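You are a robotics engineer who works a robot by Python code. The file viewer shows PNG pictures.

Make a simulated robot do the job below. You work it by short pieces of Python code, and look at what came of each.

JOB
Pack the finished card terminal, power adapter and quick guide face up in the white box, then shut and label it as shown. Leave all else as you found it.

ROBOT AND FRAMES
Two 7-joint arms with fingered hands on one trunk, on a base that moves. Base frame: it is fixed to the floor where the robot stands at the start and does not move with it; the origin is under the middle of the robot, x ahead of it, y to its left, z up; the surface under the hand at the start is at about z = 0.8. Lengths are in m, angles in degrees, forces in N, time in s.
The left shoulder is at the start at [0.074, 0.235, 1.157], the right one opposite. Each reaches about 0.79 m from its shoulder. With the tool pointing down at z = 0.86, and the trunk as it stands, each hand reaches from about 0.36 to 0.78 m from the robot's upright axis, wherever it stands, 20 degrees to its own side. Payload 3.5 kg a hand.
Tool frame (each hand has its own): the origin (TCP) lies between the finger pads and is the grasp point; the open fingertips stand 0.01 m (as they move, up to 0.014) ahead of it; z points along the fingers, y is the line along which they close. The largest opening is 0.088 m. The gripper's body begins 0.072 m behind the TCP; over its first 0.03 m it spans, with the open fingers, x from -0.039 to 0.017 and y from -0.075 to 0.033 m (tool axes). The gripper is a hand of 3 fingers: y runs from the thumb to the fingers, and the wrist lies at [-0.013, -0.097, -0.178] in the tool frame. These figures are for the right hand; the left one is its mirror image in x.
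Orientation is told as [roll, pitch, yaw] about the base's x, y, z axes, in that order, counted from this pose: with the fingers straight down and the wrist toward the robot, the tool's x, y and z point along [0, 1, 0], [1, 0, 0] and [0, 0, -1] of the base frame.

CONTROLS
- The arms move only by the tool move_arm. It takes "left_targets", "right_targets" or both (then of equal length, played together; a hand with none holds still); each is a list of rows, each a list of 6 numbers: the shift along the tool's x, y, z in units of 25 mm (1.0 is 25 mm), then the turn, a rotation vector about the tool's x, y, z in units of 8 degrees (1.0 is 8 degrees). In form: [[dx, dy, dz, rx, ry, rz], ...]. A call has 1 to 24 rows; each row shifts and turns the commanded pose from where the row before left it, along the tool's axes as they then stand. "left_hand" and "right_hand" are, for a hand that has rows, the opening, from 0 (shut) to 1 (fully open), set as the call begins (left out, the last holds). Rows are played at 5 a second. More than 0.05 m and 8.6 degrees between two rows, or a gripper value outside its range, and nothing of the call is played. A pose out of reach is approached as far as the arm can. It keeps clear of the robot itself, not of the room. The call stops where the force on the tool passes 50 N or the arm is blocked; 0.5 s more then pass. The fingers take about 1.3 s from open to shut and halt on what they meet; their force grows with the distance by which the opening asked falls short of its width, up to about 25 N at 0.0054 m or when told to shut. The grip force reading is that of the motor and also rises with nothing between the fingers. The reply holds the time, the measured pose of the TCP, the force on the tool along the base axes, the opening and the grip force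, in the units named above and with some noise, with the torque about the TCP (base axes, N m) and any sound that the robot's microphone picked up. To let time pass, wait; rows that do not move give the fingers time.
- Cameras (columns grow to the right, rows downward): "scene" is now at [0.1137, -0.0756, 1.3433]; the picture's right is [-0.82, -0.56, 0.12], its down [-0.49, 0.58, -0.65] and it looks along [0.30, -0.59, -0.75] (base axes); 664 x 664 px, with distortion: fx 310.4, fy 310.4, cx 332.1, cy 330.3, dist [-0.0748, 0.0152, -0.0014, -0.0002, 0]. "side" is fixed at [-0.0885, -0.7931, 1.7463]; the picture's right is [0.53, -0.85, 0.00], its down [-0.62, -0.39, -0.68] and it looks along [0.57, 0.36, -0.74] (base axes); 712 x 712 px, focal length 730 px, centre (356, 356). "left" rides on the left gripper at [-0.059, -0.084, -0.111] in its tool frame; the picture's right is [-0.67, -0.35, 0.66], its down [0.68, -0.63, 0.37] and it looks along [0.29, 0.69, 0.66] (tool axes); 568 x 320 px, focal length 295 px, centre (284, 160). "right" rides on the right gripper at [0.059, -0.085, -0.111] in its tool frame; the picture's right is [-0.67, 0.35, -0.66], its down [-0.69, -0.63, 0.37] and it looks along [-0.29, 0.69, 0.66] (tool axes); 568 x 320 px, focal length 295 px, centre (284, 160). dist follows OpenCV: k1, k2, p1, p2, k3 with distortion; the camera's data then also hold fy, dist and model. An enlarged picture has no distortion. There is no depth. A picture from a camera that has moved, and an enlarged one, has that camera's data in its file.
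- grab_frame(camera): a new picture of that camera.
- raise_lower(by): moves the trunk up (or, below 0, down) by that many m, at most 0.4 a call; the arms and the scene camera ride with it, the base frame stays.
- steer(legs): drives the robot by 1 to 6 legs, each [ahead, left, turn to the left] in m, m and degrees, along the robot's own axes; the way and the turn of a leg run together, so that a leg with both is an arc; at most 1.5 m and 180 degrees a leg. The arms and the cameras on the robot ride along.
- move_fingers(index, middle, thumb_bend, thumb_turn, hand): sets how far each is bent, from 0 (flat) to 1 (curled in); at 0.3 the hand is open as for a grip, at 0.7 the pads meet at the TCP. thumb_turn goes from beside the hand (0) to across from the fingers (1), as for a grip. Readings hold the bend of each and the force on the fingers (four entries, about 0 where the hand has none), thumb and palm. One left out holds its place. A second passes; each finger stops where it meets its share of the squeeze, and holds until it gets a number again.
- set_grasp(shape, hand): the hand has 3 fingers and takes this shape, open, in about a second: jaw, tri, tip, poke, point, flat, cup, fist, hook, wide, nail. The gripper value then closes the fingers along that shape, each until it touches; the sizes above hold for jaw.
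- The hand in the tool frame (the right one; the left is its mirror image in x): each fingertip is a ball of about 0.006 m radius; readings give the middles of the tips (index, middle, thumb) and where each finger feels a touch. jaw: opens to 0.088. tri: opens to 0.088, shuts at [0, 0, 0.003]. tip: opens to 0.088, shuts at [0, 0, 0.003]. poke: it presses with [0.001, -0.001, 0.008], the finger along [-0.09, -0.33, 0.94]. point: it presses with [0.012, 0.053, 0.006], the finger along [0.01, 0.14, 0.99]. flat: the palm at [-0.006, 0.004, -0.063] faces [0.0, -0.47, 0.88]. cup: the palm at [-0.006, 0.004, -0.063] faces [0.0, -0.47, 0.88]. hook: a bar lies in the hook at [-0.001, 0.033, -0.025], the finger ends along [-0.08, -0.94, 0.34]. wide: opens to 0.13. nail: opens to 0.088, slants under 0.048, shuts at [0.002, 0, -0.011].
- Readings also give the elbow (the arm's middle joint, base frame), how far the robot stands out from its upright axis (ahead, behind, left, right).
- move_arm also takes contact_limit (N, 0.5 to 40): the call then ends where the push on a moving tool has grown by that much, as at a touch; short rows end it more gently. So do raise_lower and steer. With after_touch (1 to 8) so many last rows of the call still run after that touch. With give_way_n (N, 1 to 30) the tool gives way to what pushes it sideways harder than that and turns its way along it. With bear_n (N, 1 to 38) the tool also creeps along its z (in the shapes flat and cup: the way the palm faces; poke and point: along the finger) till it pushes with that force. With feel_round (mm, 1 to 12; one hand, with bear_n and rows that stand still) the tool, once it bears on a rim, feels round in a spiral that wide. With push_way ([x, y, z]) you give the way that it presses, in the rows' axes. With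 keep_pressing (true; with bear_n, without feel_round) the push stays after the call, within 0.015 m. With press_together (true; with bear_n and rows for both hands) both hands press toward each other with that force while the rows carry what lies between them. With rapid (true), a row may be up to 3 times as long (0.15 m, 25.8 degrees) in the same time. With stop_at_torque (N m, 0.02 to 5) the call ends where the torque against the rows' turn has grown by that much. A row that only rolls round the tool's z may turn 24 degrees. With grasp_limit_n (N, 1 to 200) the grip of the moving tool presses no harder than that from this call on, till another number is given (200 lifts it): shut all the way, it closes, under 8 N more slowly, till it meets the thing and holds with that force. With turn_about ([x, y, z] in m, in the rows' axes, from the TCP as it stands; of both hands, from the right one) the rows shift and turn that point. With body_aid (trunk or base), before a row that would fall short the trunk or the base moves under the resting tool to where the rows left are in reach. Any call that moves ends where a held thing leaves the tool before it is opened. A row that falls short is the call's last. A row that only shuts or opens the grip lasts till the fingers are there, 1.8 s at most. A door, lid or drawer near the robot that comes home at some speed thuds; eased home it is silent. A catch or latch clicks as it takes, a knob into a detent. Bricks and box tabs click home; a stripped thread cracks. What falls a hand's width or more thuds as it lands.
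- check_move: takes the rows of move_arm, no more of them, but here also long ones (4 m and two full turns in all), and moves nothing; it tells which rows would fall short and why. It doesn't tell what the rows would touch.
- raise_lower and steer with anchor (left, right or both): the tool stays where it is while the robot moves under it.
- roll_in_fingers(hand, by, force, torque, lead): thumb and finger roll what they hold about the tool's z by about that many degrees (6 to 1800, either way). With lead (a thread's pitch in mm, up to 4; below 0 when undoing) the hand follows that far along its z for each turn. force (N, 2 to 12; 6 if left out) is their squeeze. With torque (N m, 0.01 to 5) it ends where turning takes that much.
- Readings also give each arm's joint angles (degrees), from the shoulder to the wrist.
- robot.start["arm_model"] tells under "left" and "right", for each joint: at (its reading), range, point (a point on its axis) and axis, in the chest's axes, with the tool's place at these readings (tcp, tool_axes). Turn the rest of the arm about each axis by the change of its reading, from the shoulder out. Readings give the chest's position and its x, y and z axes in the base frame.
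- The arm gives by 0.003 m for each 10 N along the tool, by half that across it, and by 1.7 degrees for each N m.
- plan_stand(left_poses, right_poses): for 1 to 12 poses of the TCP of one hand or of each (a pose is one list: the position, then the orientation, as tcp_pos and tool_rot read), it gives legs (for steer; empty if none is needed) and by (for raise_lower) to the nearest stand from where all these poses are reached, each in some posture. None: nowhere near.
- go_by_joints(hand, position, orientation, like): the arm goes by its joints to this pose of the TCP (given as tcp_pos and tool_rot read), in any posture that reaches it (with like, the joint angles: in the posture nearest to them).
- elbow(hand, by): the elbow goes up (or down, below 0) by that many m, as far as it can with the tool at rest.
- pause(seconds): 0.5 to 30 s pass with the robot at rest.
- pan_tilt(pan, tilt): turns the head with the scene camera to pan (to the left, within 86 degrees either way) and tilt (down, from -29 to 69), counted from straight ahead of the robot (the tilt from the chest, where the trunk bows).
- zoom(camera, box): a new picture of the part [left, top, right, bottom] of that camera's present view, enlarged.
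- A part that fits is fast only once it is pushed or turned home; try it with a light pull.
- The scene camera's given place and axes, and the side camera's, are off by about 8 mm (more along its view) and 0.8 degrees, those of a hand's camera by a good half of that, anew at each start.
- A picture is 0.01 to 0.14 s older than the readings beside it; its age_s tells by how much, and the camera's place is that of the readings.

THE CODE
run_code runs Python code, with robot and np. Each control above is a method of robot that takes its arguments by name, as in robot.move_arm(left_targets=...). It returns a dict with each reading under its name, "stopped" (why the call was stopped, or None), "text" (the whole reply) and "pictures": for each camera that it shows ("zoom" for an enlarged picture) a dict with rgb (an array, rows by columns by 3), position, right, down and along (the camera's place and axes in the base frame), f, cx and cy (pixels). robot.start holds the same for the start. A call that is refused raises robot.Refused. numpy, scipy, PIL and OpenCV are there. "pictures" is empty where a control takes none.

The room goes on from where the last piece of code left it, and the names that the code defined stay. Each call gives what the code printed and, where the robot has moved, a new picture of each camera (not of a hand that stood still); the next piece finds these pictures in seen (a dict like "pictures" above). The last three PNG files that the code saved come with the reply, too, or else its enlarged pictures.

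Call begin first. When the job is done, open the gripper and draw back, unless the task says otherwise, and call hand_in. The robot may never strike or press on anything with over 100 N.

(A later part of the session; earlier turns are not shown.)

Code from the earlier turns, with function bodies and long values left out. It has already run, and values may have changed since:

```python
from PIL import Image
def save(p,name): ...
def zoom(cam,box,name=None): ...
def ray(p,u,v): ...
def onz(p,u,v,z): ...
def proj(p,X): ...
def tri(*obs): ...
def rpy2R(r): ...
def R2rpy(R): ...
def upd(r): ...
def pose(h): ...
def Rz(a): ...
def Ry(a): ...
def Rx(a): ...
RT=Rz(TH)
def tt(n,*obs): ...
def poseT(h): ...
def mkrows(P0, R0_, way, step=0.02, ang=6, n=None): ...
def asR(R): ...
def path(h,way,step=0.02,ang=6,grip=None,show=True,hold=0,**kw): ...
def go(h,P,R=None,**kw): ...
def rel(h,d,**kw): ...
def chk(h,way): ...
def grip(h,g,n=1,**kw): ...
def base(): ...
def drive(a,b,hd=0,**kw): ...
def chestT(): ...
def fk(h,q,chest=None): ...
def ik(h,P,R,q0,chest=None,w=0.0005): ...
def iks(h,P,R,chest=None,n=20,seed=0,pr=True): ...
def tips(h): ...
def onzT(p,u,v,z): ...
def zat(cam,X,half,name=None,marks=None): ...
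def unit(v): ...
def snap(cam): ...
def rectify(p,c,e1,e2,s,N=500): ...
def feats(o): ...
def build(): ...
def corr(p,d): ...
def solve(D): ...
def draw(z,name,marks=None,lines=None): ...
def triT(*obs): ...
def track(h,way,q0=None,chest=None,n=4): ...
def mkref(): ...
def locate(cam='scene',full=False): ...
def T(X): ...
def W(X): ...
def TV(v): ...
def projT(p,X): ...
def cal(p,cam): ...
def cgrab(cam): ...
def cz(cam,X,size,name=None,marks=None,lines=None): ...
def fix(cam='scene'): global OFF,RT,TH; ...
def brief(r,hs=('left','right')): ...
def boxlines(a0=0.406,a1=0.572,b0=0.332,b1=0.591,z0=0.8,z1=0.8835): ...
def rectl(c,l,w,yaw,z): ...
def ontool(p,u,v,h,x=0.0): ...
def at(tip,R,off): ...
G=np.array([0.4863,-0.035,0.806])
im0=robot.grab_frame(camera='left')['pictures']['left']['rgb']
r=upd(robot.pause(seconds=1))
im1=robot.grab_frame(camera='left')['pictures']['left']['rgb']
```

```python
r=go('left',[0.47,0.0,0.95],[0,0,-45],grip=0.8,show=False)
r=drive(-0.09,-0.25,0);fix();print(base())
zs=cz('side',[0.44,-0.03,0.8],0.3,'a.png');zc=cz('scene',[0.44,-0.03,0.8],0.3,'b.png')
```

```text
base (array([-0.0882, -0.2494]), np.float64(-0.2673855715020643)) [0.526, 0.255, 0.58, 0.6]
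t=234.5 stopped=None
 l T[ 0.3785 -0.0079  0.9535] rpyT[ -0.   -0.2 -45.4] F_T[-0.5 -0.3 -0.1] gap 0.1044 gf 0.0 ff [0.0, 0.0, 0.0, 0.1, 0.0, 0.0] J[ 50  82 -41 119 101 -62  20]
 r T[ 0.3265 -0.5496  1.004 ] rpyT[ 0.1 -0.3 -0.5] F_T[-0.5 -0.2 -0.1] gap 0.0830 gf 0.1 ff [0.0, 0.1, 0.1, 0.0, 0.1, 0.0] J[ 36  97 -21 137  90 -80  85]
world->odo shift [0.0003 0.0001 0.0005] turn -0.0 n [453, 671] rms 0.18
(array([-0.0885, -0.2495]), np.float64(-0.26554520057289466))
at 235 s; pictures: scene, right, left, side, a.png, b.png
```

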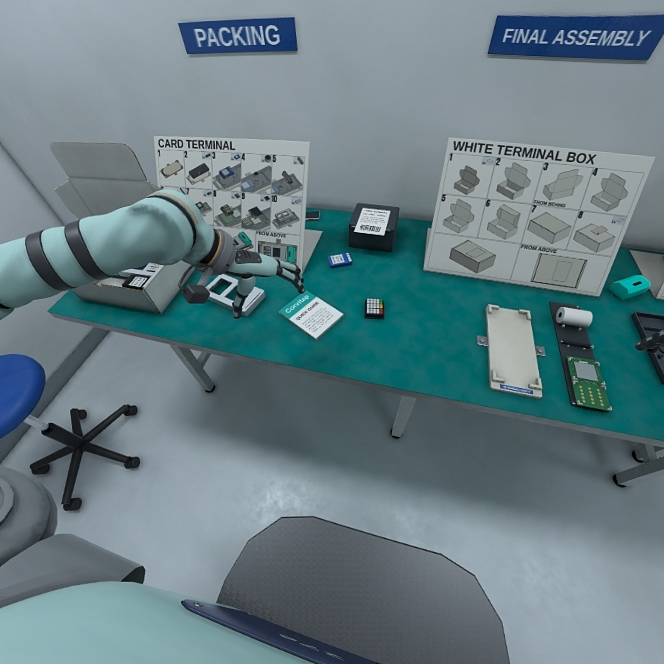

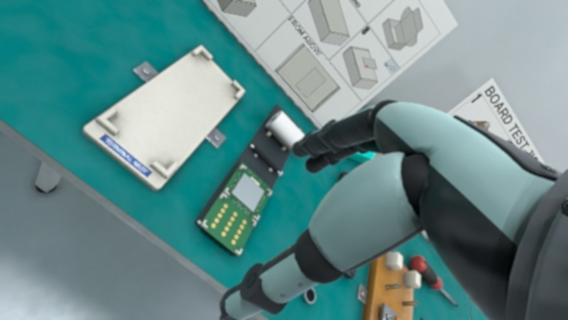

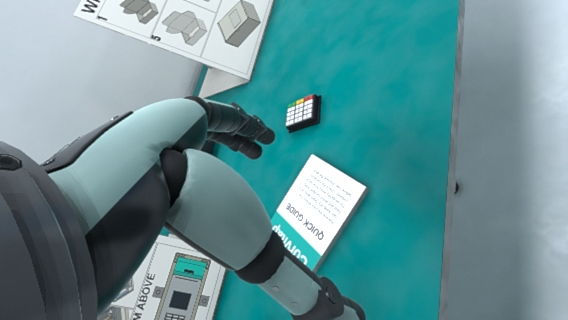

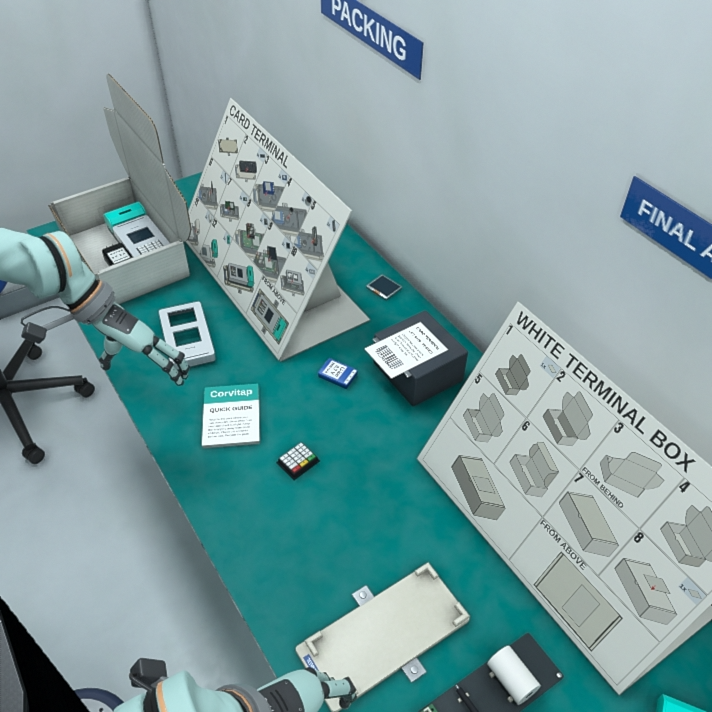

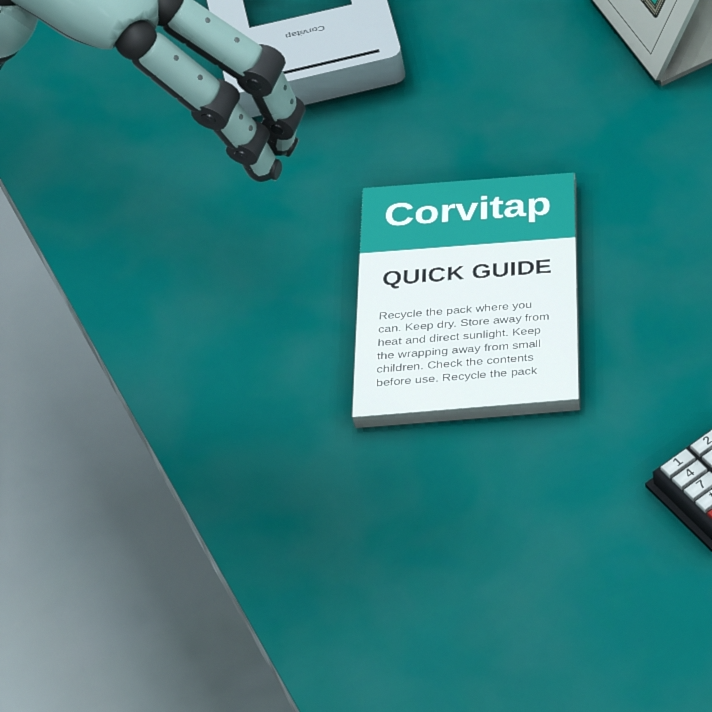

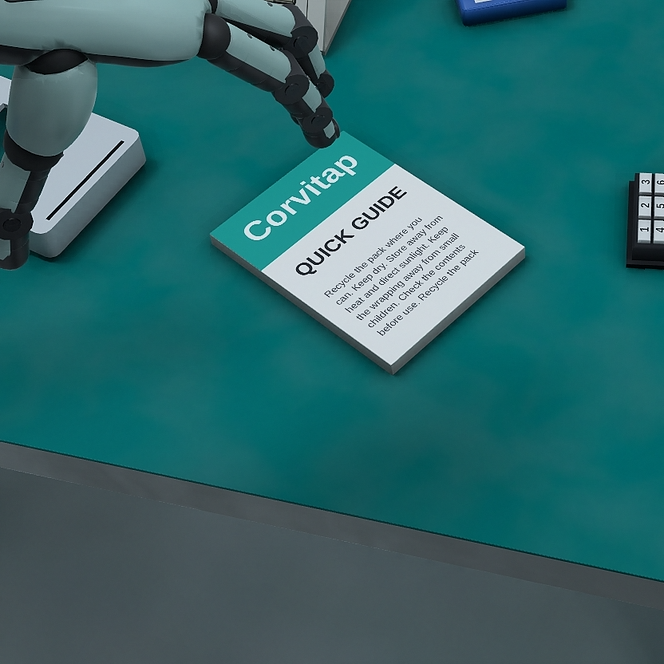

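```python
print(triT((zs,352,417),(zc,392,365)),triT((zs,579,399),(zc,524,247)),triT((zs,363,187),(zc,210,234)),triT((zs,353,428),(zc,392,374)))
gc=np.array([onzT(zs,u,v,0.806) for u,v in [(352,417),(579,399),(574,173),(363,187)]]);G=gc.mean(0);ax=unit(gc[2]+gc[3]-gc[0]-gc[1]);gy=np.degrees(np.arctan2(ax[1],ax[0]));print(G,gy)
print('edge',onzT(zc,5,442,0.8),onzT(zc,660,580,0.8),onzT(zs,298,708,0.8),onzT(zs,5,185,0.8))
r=go('left',[G[0],G[1],0.86],[0,-1.4,gy-90],grip=0.8,hold=1)
r=go('left',[G[0],G[1],0.825],hold=1,show=False)
r=go('left',[G[0],G[1],0.797],step=0.003,contact_limit=2.5);print(tips('left'))
r=grip('left',0.5,n=8,bear_n=2,grasp_limit_n=6);print(r['left_fingertips'],r.get('left_touch'));print(tips('left'))
P=poseT('left')[0]
if r['left_finger_gap']>0.08:
    r=go('left',[0.40,-0.03,P[2]],[0,-1.4,-89.6],step=0.006,ang=3);print(r.get('left_touch'))
zs=cz('side',[0.40,-0.03,0.8],0.3,'a.png');zc=cz('scene',[0.40,-0.03,0.8],0.3,'b.png')
```

```text
(array([ 0.4244, -0.0609,  0.8065]), [0.0002, 0.0002]) (array([ 0.5059, -0.1004,  0.805 ]), [0.0, 0.0]) (array([0.479 , 0.0475, 0.8058]), [0.0005, 0.0005]) (array([ 0.4239, -0.0607,  0.7998]), [0.0002, 0.0002])
[ 0.4923 -0.0267  0.806 ] 63.328150438750654
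edge [0.3488 0.0927 0.8   ] [ 0.352  -0.1951  0.8   ] [ 0.3531 -0.1667  0.8   ] [0.3506 0.1365 0.8   ]
t=236.7 stopped=None
 l T[ 0.4935 -0.0262  0.8552] rpyT[ -0.   -1.2 -26.8] F_T[-0.2 -0.3  0.6] gap 0.1044 gf 0.1 ff [0.0, 0.1, 0.0, 0.1, 0.1, 0.0] J[ 54  58 -49  94  76 -60  36]
t=240.0 stopped=stopped in row 10 (left hand): the force on the tool changed by as much as was asked; the commanded pose now lies on the row's line, as far along as the tool got
 l T[ 0.4937 -0.0275  0.8042] rpyT[  0.1  -1.2 -26.8] F_T[ 0.2 -0.1  0.4] gap 0.1056 gf 0.0 ff [0.0, 0.0, 0.1, 0.0, 0.8, 0.0] J[ 50  54 -50  90  70 -55  33]
[[ 0.5415 -0.057   0.8084]
 [ 0.5495 -0.0451  0.8074]
 [ 0.4426 -0.0006  0.8059]]
t=242.0 stopped=None
 l T[ 0.4921 -0.0283  0.8082] rpyT[  0.1  -1.4 -26.9] F_T[ 0.2 -1.4  1.6] gap 0.0812 gf 6.7 ff [1.6, 5.7, 0.0, 0.0, 5.0, 0.0] J[ 50  55 -50  90  70 -55  33]
[[-0.005, 0.0492, 0.002], [0.0096, 0.0483, 0.0029], [0.0001, -0.0511, 0.0011]] [[-0.0052, 0.044, 0.0007], [0.0097, 0.0467, 0.0056], [0.0001, -0.0461, -0.0022]]
[[ 0.5337 -0.055   0.8074]
 [ 0.5395 -0.0416  0.8065]
 [ 0.4466 -0.0051  0.8059]]
t=246.6 stopped=None
 l T[ 0.4003 -0.0283  0.8073] rpyT[ -0.3  -1.6 -89.7] F_T[ 0.7 -0.1  2.3] gap 0.0821 gf 5.7 ff [1.9, 5.5, 0.0, 0.0, 7.0, 0.0] J[ 47  58 -46  87 125 -76 -46]
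[[-0.0043, 0.0438, 0.002], [0.0094, 0.0462, 0.0037], [0.0, -0.0463, 0.0004]]
at 247 s; pictures: scene, right, left, side, a.png, b.png
```

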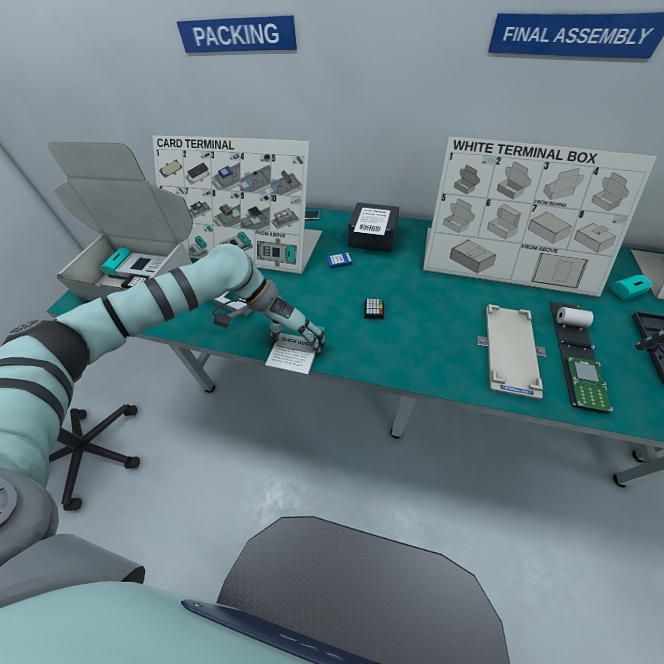

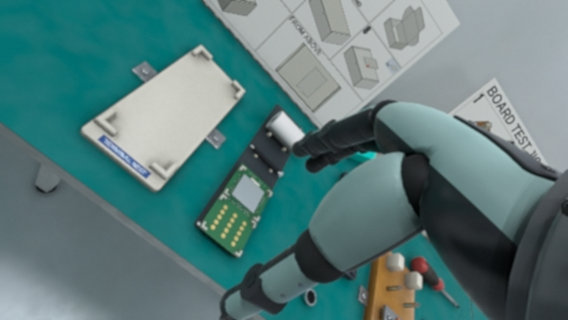

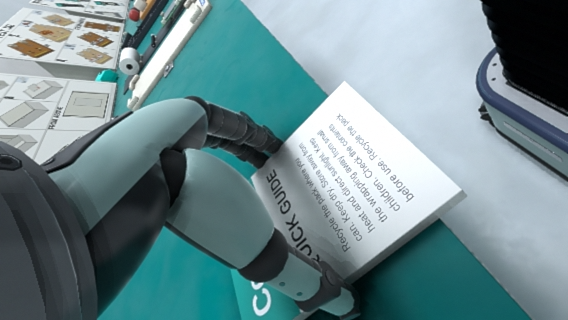

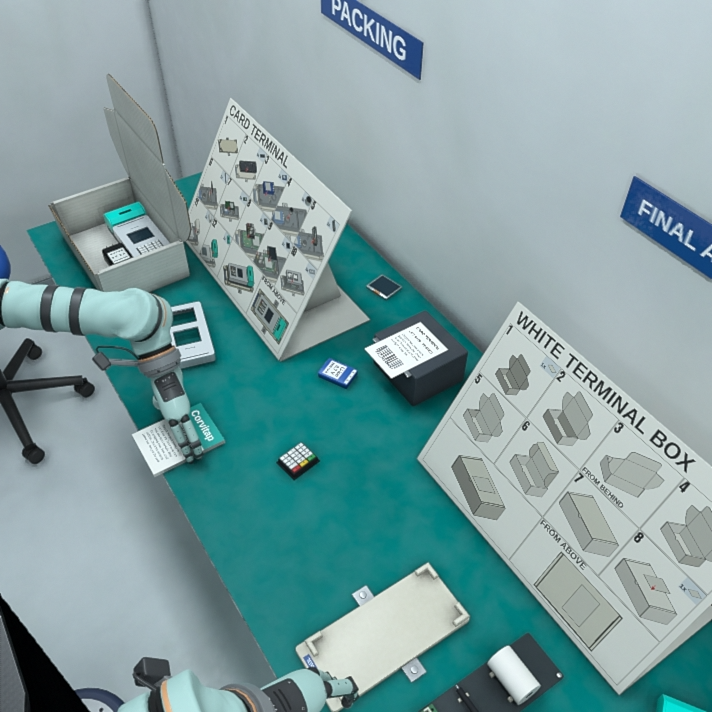

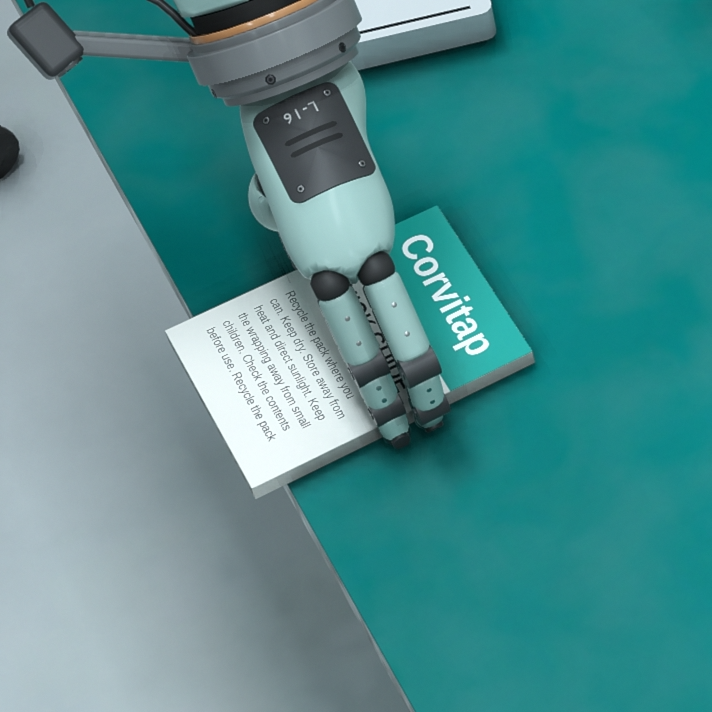

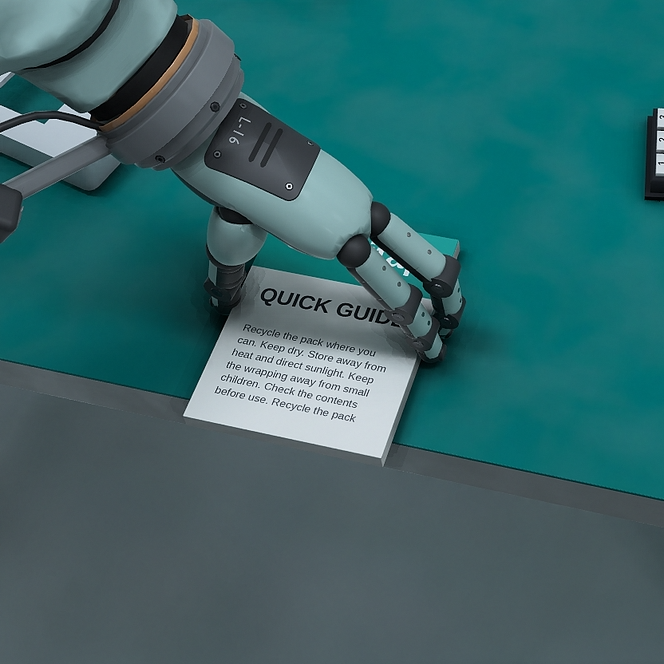

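```python
gc=np.array([onzT(zs,u,v,0.806) for u,v in [(165,331),(253,489),(534,351),(436,206)]]);G=gc.mean(0);print(gc,G,onzT(zs,287,486,0.8),onzT(zc,393,443,0.8))
d=0.3635-G[0]
r=rel('left',[d,0,0.0003],step=0.004,hold=1);print(r.get('left_touch'))
zs=cz('side',[0.37,-0.03,0.8],0.25,'a.png')
```

```text
[[ 0.3383  0.0194  0.806 ]
 [ 0.3394 -0.0711  0.806 ]
 [ 0.4603 -0.0697  0.806 ]
 [ 0.4583  0.0204  0.806 ]] [ 0.3991 -0.0252  0.806 ] [ 0.3517 -0.0725  0.8   ] [ 0.3506 -0.072   0.8   ]
t=248.7 stopped=None
 l T[ 0.3643 -0.0293  0.8079] rpyT[ -0.1  -1.6 -89.6] F_T[0.8 0.  1.2] gap 0.0824 gf 6.0 ff [2.8, 4.7, 0.0, 0.0, 7.0, 0.0] J[ 43  62 -46  97 122 -72 -43]
[[-0.0049, 0.044, 0.0018], [0.0104, 0.0459, 0.0038], [0.0009, -0.046, -0.0006]]
at 249 s; pictures: scene, left, side, a.png
```

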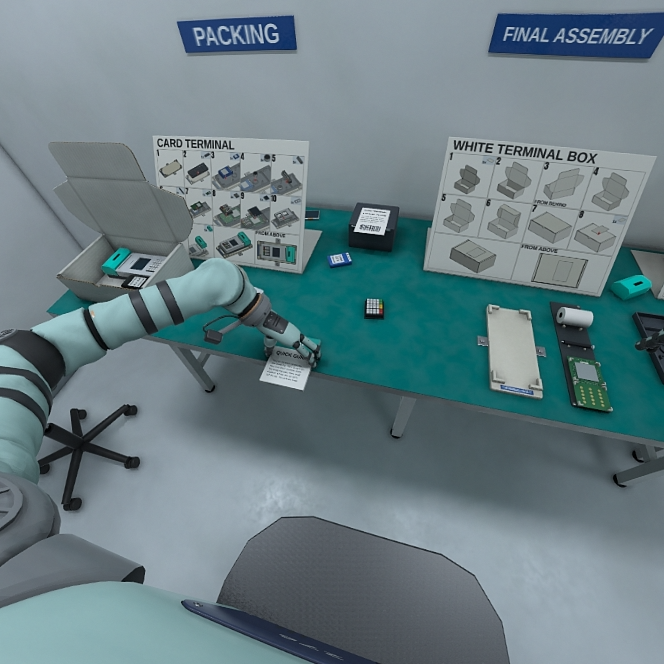

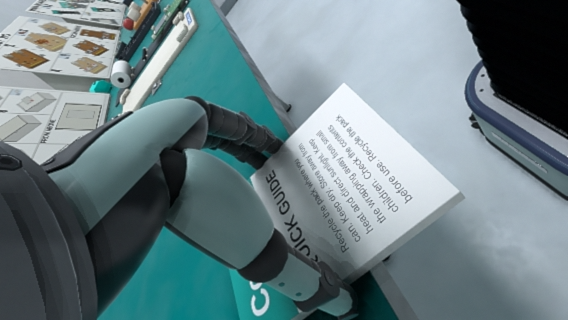

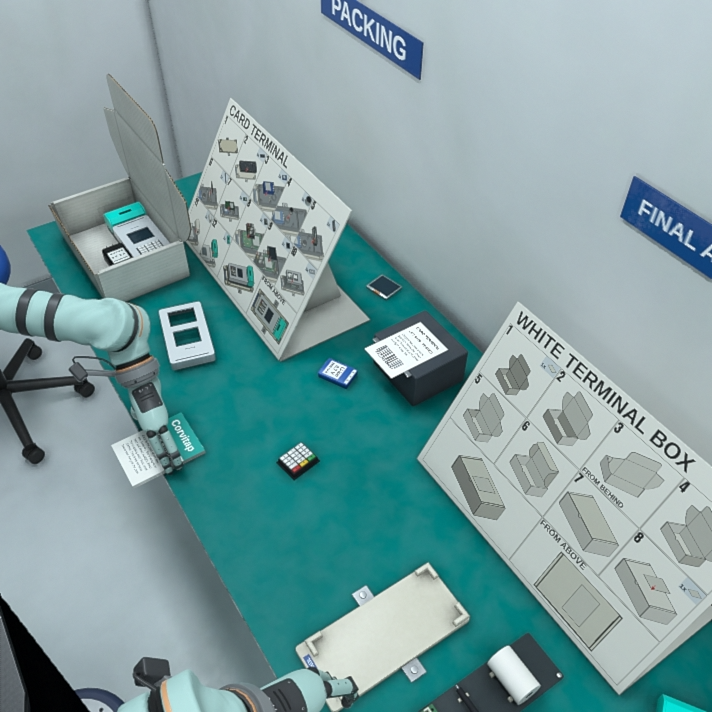

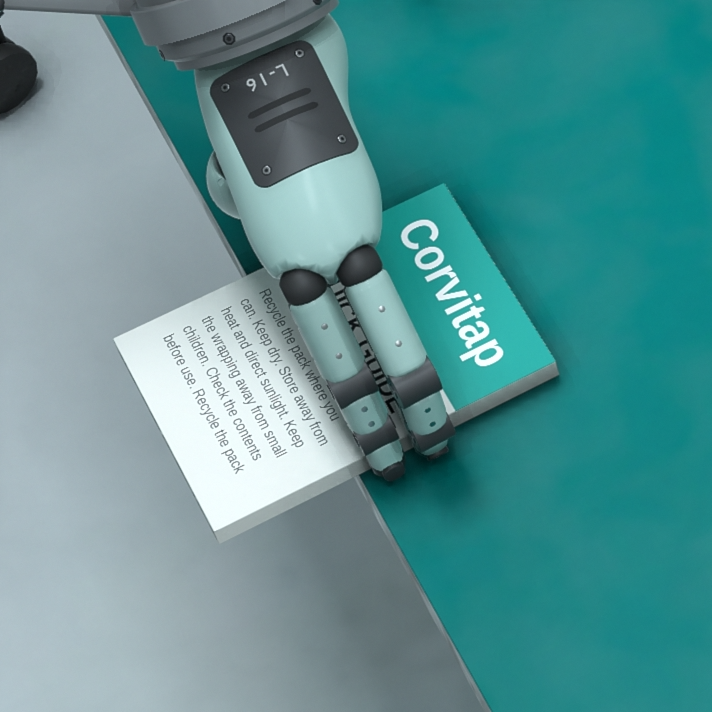

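```python
gc=np.array([onzT(zs,u,v,0.806) for u,v in [(114,342),(216,533),(556,361),(444,183)]]);G=gc.mean(0);print(G)
r=grip('left',0.85,n=8)
r=rel('left',[0,0,0.004],show=False)
r=go('left',[0.330,G[1],0.811],[0,-0.8,-89.6],step=0.008,hold=2)
r=go('left',[0.330,G[1],0.8035],step=0.003,contact_limit=2.5,hold=2);print(tips('left'))
zs=cz('side',[0.36,-0.03,0.8],0.2,'a.png',tips('left'));zc=cz('scene',[0.36,-0.03,0.8],0.2,'b.png',tips('left'))
```

```text
[ 0.3639 -0.0275  0.806 ]
t=251.5 stopped=None
 l T[ 0.3644 -0.0292  0.8074] rpyT[ -0.2  -1.6 -89.6] F_T[-0.4  0.1 -0.8] gap 0.1114 gf 0.1 ff [0.1, 0.0, 0.0, 0.1, 0.1, 0.0] J[ 43  62 -46  97 122 -72 -43]
t=253.6 stopped=None
 l T[ 0.3304 -0.028   0.8093] rpyT[  0.   -0.5 -89.6] F_T[-0.  -0.7  1. ] gap 0.1114 gf 0.2 ff [0.0, 0.1, 0.0, 0.1, 0.0, 0.0] J[ 39  66 -45 105 118 -68 -40]
t=254.6 stopped=None
 l T[ 0.3292 -0.0262  0.8038] rpyT[  0.   -0.5 -89.6] F_T[-0.3  0.8 -0.6] gap 0.1114 gf 0.0 ff [0.0, 0.0, 0.0, 0.0, 0.0, 0.1] J[ 38  66 -45 104 118 -68 -40]
[[ 0.3249 -0.0874  0.8092]
 [ 0.3392 -0.087   0.8078]
 [ 0.3268  0.0355  0.8082]]
at 255 s; pictures: scene, left, side, a.png, b.png
```

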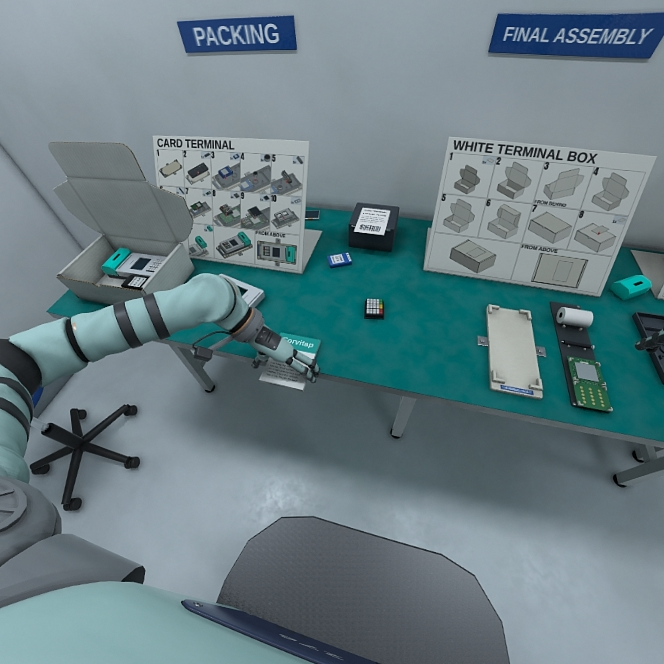

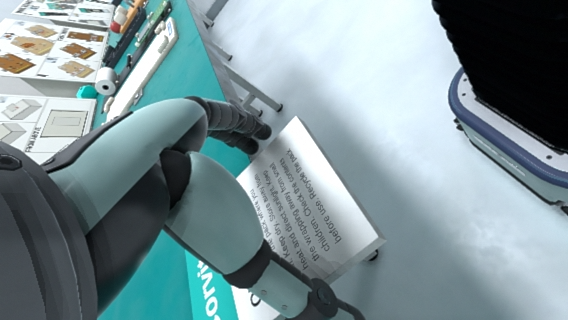

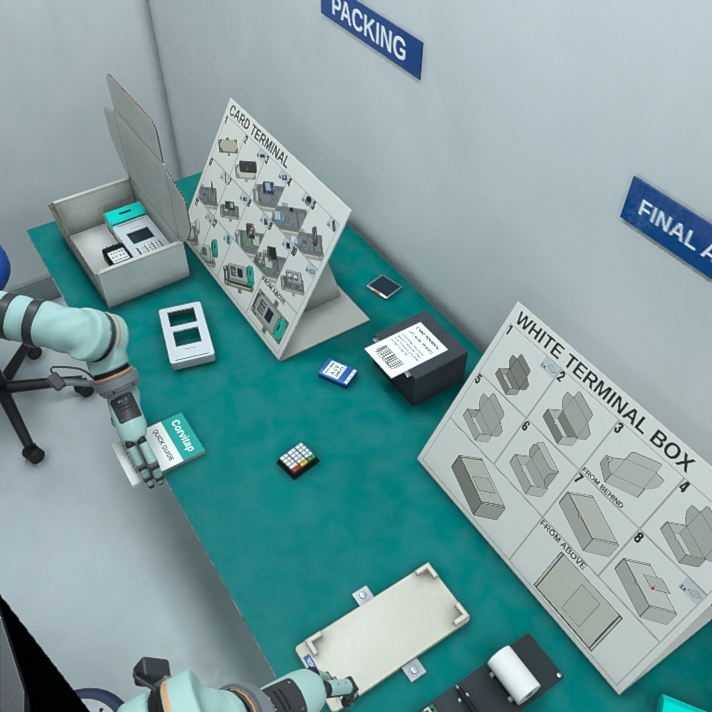

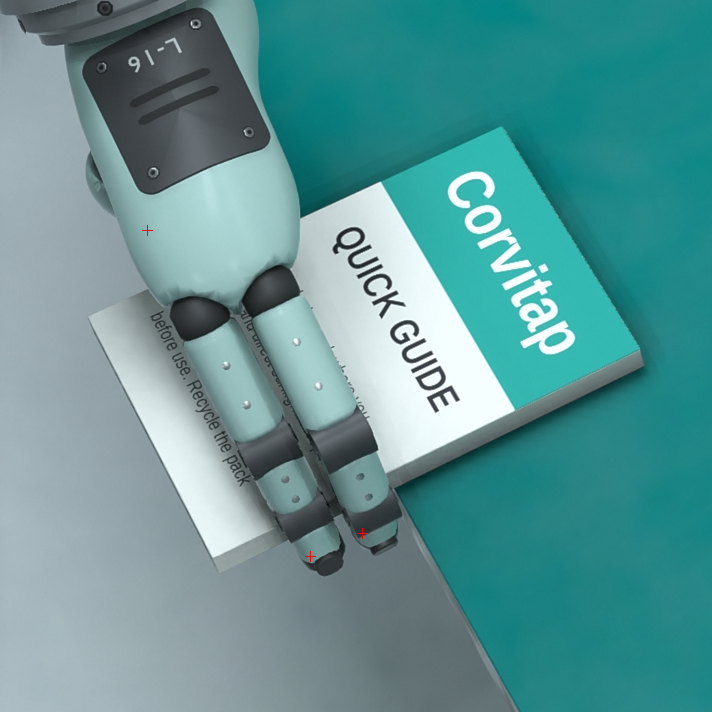

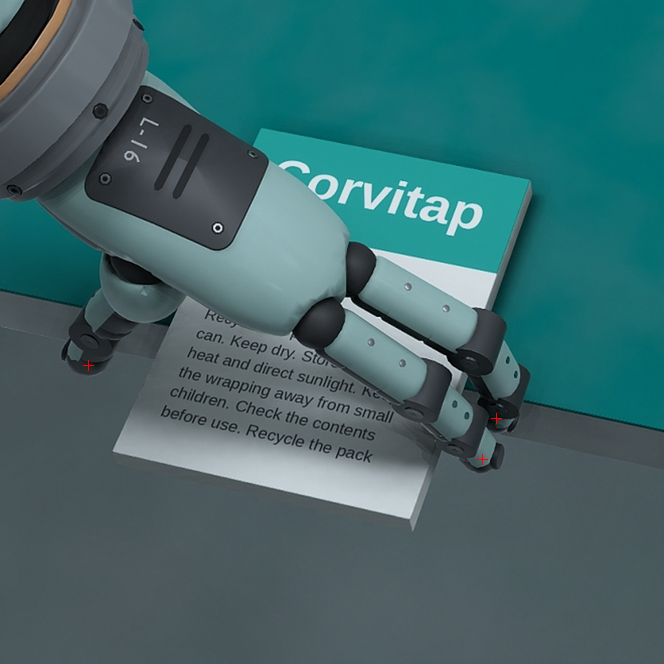

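```python
r=grip('left',0.74,n=5);print(tips('left'))
r=grip('left',0.5,n=10,grasp_limit_n=15);print(r['left_fingertips'],r.get('left_touch'));print(tips('left'))
im0=robot.grab_frame(camera='left')['pictures']['left']['rgb']
if r['left_finger_gap']>0.078 and r['left_gripper_force']>8:
    r=rel('left',[0,0,0.012],step=0.003)
    r=rel('left',[0.08,0,0.004],step=0.01);print(r.get('left_touch'))
    im1=robot.grab_frame(camera='left')['pictures']['left']['rgb']
    r=upd(robot.pause(seconds=10));brief(r,('left',));print(r.get('left_touch'))
    im2=robot.grab_frame(camera='left')['pictures']['left']['rgb']
    Image.fromarray(np.vstack([im0,im1,im2]).astype(np.uint8)).save('a.png')
    zc=cz('scene',poseT('left')[0],0.22,'b.png',tips('left'))
```

```text
t=256.9 stopped=None
 l T[ 0.3292 -0.0262  0.8038] rpyT[ -0.1  -0.5 -89.6] F_T[ 0.1 -0.5  0.2] gap 0.0921 gf 0.1 ff [0.0, 0.1, 0.1, 0.0, 0.0, 0.0] J[ 38  66 -45 104 118 -68 -40]
[[ 0.3249 -0.0808  0.8052]
 [ 0.3382 -0.0806  0.8032]
 [ 0.3285  0.0288  0.8045]]
t=259.8 stopped=None
 l T[ 0.329  -0.0267  0.8037] rpyT[  0.   -0.6 -89.7] F_T[-0.6 -0.4  0.2] gap 0.0865 gf 15.3 ff [12.9, 4.9, 0.0, 0.0, 17.1, 0.0] J[ 38  66 -45 104 118 -68 -41]
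[[-0.006, 0.0496, 0.002], [0.0094, 0.0486, 0.0031], [0.0006, -0.0501, 0.0007]] [[-0.0053, 0.0439, -0.0001], [0.0089, 0.0444, 0.0031], [-0.0001, -0.0453, -0.0019]]
[[ 0.3233 -0.0763  0.8022]
 [ 0.3387 -0.0752  0.8011]
 [ 0.3293  0.0234  0.8025]]
t=260.7 stopped=stopped in row 3 (left hand): the held thing left the tool; the commanded pose is now the measured one
 l T[ 0.3315 -0.0264  0.8054] rpyT[ -0.1  -0.5 -89.6] F_T[0.  0.2 0.6] gap 0.0682 gf 0.0 ff [0.0, 0.0, 0.0, 0.1, 0.0, 0.0] J[ 38  66 -45 105 118 -68 -40]
  >> heard: thud
t=263.3 stopped=stopped in row 6 (left hand): the force on the tool passed its limit at 51 N (the readings are from after the stop); the commanded pose is now the measured one
 l T[ 0.3392 -0.0258  0.8082] rpyT[ -1.9  -1.  -93.8] F_T[-31.    1.    6.4] gap 0.0675 gf 0.1 ff [0.1, 27.8, 0.0, 0.1, 5.1, 0.1] J[ 42  63 -46  98 124 -75 -44]
  >> stops so far: 1, the hardest at 51 N
[None, [0.0151, 0.0383, 0.0098], [0.0066, -0.0434, 0.0076]]
t=273.3 stopped=None
 l T[ 0.3453 -0.0252  0.8067] rpyT[ -1.8  -0.5 -92.8] F_T[-12.1   0.1   5.1] gap 0.0646 gf 0.8 ff [0.1, 13.3, 0.0, 0.0, 2.0, 0.0] J[ 42  63 -46  98 123 -75 -43]
  >> stops so far: 1, the hardest at 51 N
[None, [0.0069, 0.0389, 0.0083], [0.0037, -0.039, 0.0068]]
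at 273 s; hardest force stop 51 N; pictures: scene, left, side, a.png, b.png
```

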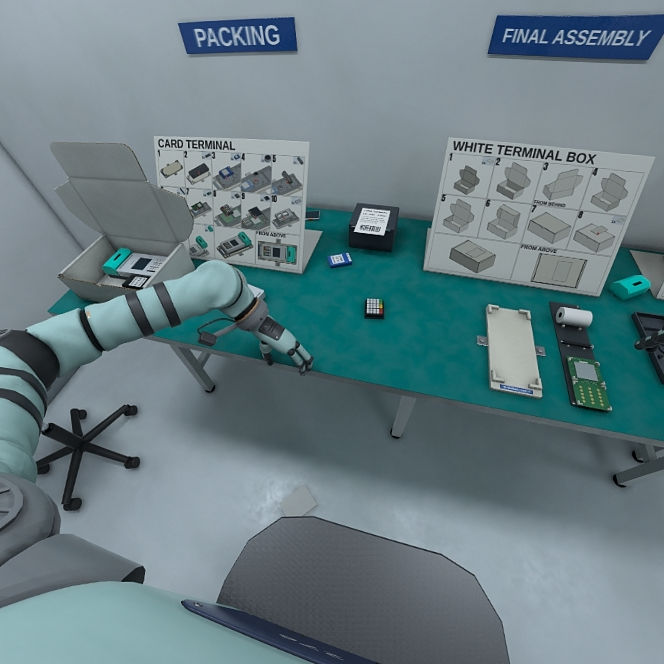

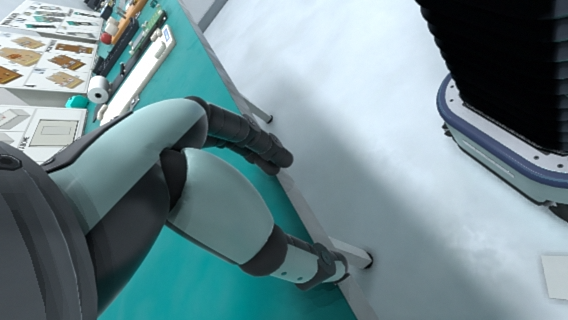

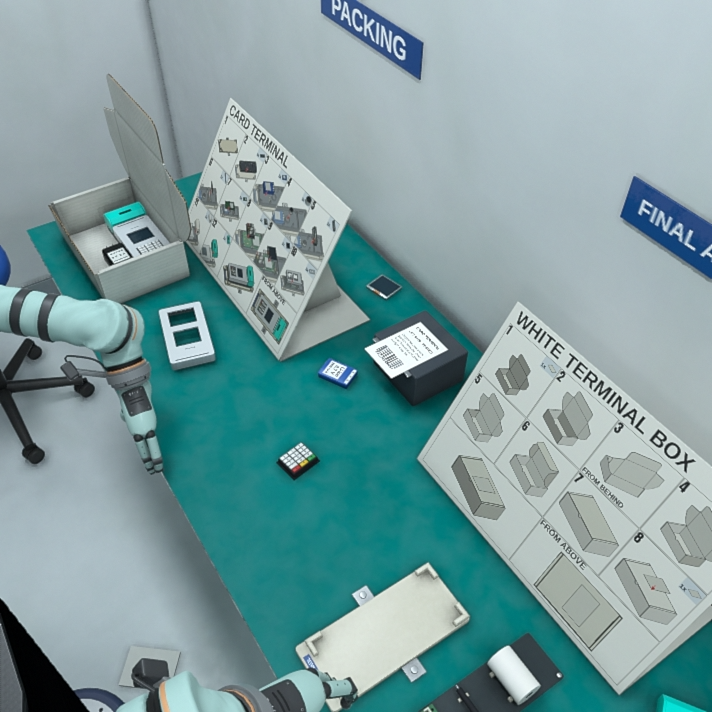

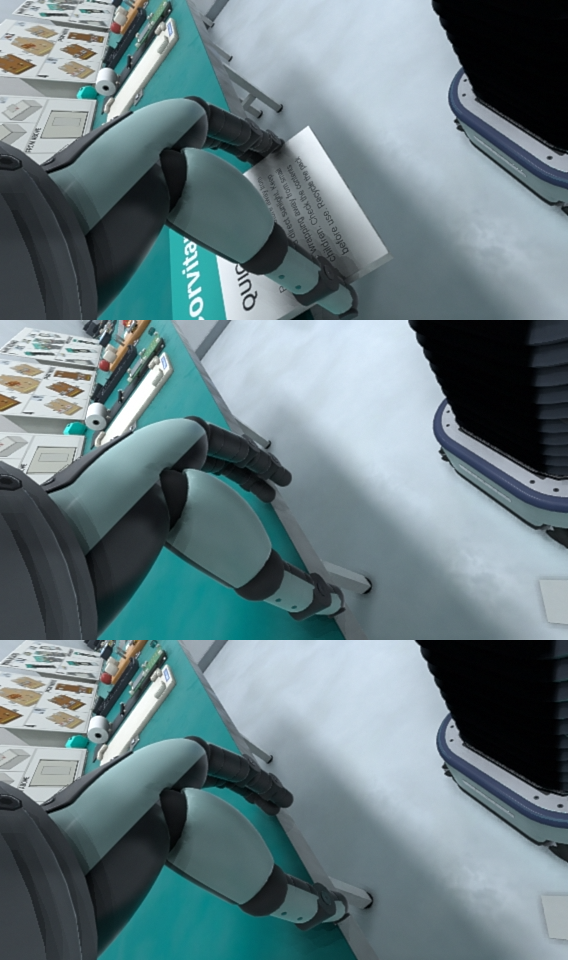

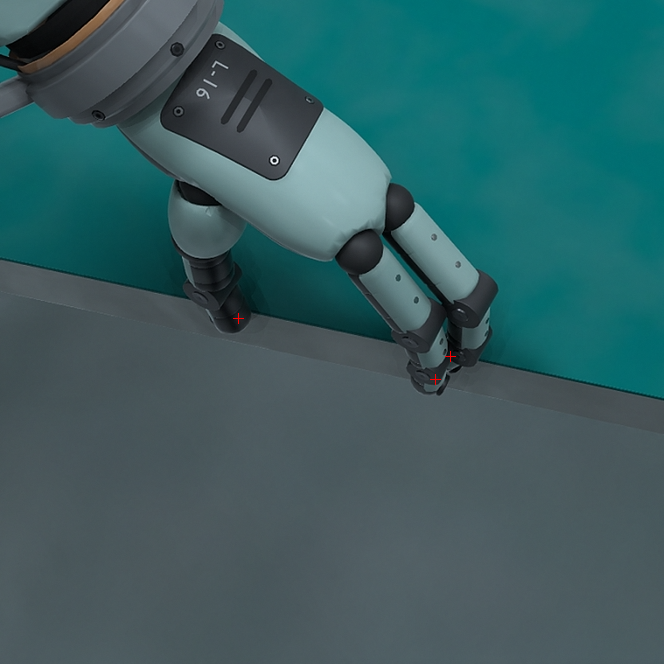

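```python
r=rel('left',[-0.025,0,0.004],step=0.008)
r=rel('left',[0,0,0.08],step=0.015)
pc=cgrab('scene');Gf=onzT(pc,298,503,0.006);print(Gf)
zc=cz('scene',Gf,0.3,'a.png');zs=cz('side',Gf,0.3,'b.png')
for R in ([0,0,-90],[0,0,0],[0,28,0],[0,28,-90]):
  for z in (0.01,0.1,0.2,0.3):
    try:
        o=robot.plan_stand(left_poses=[list(map(float,W([Gf[0],Gf[1],z])))+list(map(float,R2rpy(RT@rpy2R(R))))]);print(R,z,o if not isinstance(o,dict) else o.get('text',o))
    except robot.Refused as e: print(R,z,'refused',e)
```

```text
t=275.0 stopped=None
 l T[ 0.3214 -0.0237  0.8084] rpyT[ -1.4  -0.2 -92.1] F_T[-0.1 -0.6  0. ] gap 0.0682 gf 0.0 ff [0.0, 0.0, 0.1, 0.0, 0.1, 0.1] J[ 39  66 -45 105 121 -71 -41]
  >> stops so far: 1, the hardest at 51 N
t=276.6 stopped=None
 l T[ 0.3238 -0.0219  0.8914] rpyT[ -1.3  -0.2 -92.1] F_T[0.1 0.8 0.2] gap 0.0682 gf 0.0 ff [0.0, 0.0, 0.1, 0.1, 0.0, 0.1] J[ 45  74 -42 112 130 -76 -34]
  >> stops so far: 1, the hardest at 51 N
[0.1995 0.0119 0.006 ]
[0, 0, -90] 0.01 legs: None
by: None
[0, 0, -90] 0.1 legs: None
by: None
[0, 0, -90] 0.2 legs: [[0.0, 0.075, 0.0]]
by: -0.2
[0, 0, -90] 0.3 legs: []
by: -0.2
[0, 0, 0] 0.01 legs: None
by: None
[0, 0, 0] 0.1 legs: None
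by: None
[0, 0, 0] 0.2 legs: []
by: -0.2
[0, 0, 0] 0.3 legs: []
by: -0.2
[0, 28, 0] 0.01 legs: None
by: None
[0, 28, 0] 0.1 legs: None
by: None
[0, 28, 0] 0.2 legs: [[0.075, 0.0, 0.0]]
by: -0.2
[0, 28, 0] 0.3 legs: []
by: -0.2
[0, 28, -90] 0.01 legs: None
by: None
[0, 28, -90] 0.1 legs: None
by: None
[0, 28, -90] 0.2 legs: []
by: -0.2
[0, 28, -90] 0.3 legs: []
by: -0.2
at 277 s; pictures: scene, left, side, a.png, b.png
```

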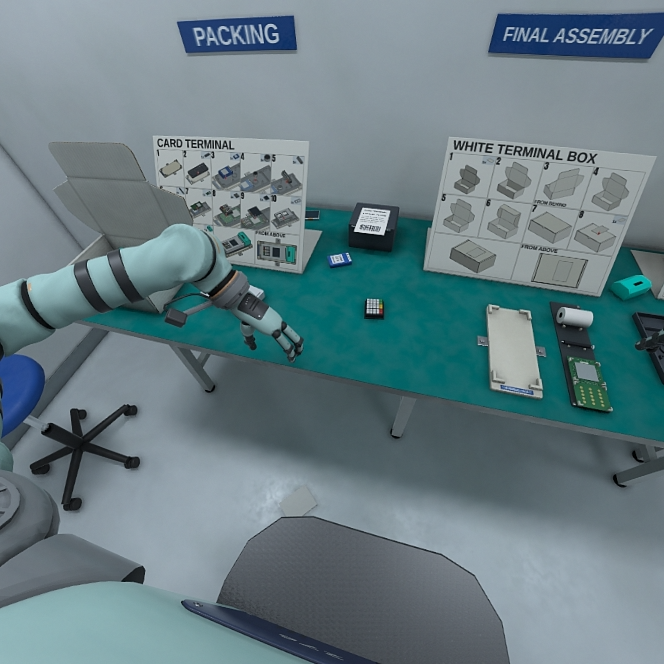

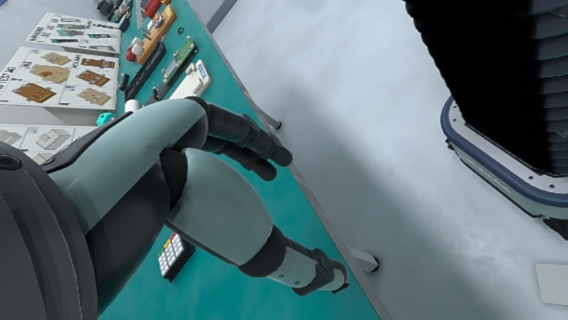

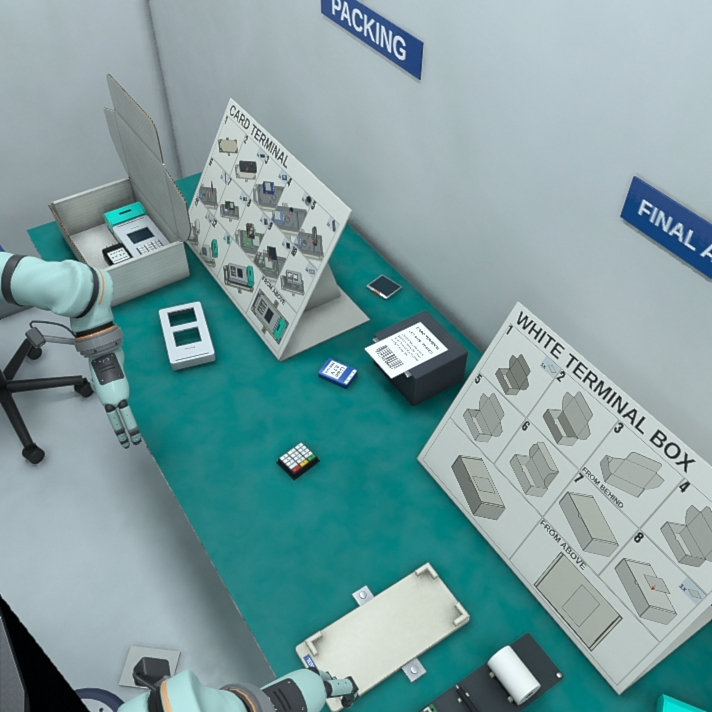

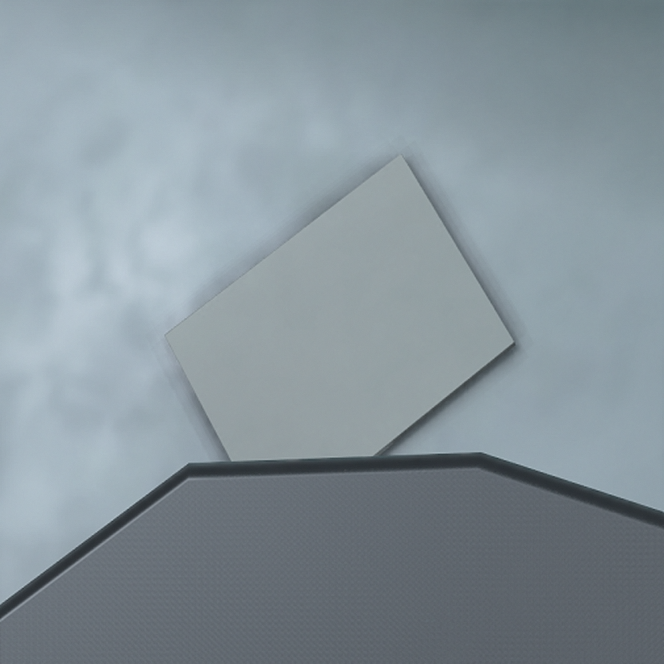

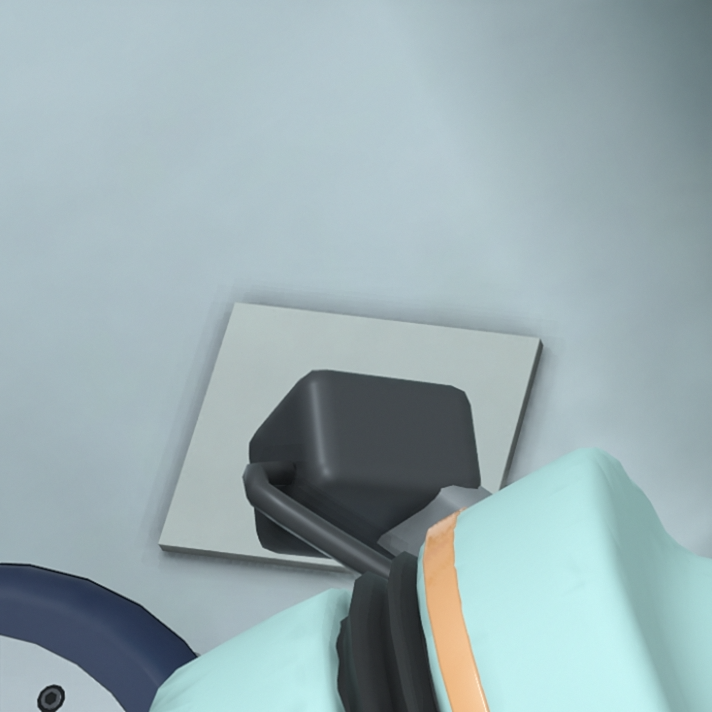

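```python
for z in (0.12,0.14,0.16,0.18):
    for R in ([0,28,0],[0,28,-90],[0,28,90]):
        o=robot.plan_stand(left_poses=[list(map(float,W([Gf[0],Gf[1],z])))+list(map(float,R2rpy(RT@rpy2R(R))))]);print(R,z,o['text'].replace('\n',' '))
r=go('left',[0.34,0.03,0.98],[0,0,-45],show=False)
upd(robot.pan_tilt(pan=86,tilt=25));pL=cgrab('scene');save(pL,'a.png')
upd(robot.pan_tilt(pan=-86,tilt=25));pR=cgrab('scene');save(pR,'b.png')
upd(robot.pan_tilt(pan=-45,tilt=35));pR2=cgrab('scene');save(pR2,'c.png')
```

```text
[0, 28, 0] 0.12 legs: None by: None
[0, 28, -90] 0.12 legs: None by: None
[0, 28, 90] 0.12 legs: None by: None
[0, 28, 0] 0.14 legs: [[0.075, 0.0, 0.0]] by: -0.2
[0, 28, -90] 0.14 legs: [[0.075, 0.0, 0.0], [0.0, 0.0, -15.0]] by: -0.2
[0, 28, 90] 0.14 legs: [[0.075, 0.0, 0.0]] by: -0.2
[0, 28, 0] 0.16 legs: [[0.075, 0.0, 0.0]] by: -0.2
[0, 28, -90] 0.16 legs: [] by: -0.2
[0, 28, 90] 0.16 legs: [[0.075, 0.0, 0.0]] by: -0.2
[0, 28, 0] 0.18 legs: [[0.075, 0.0, 0.0]] by: -0.2
[0, 28, -90] 0.18 legs: [] by: -0.2
[0, 28, 90] 0.18 legs: [[0.075, 0.0, 0.0]] by: -0.2
at 285 s; pictures: scene, left, side, a.png, b.png, c.png
```

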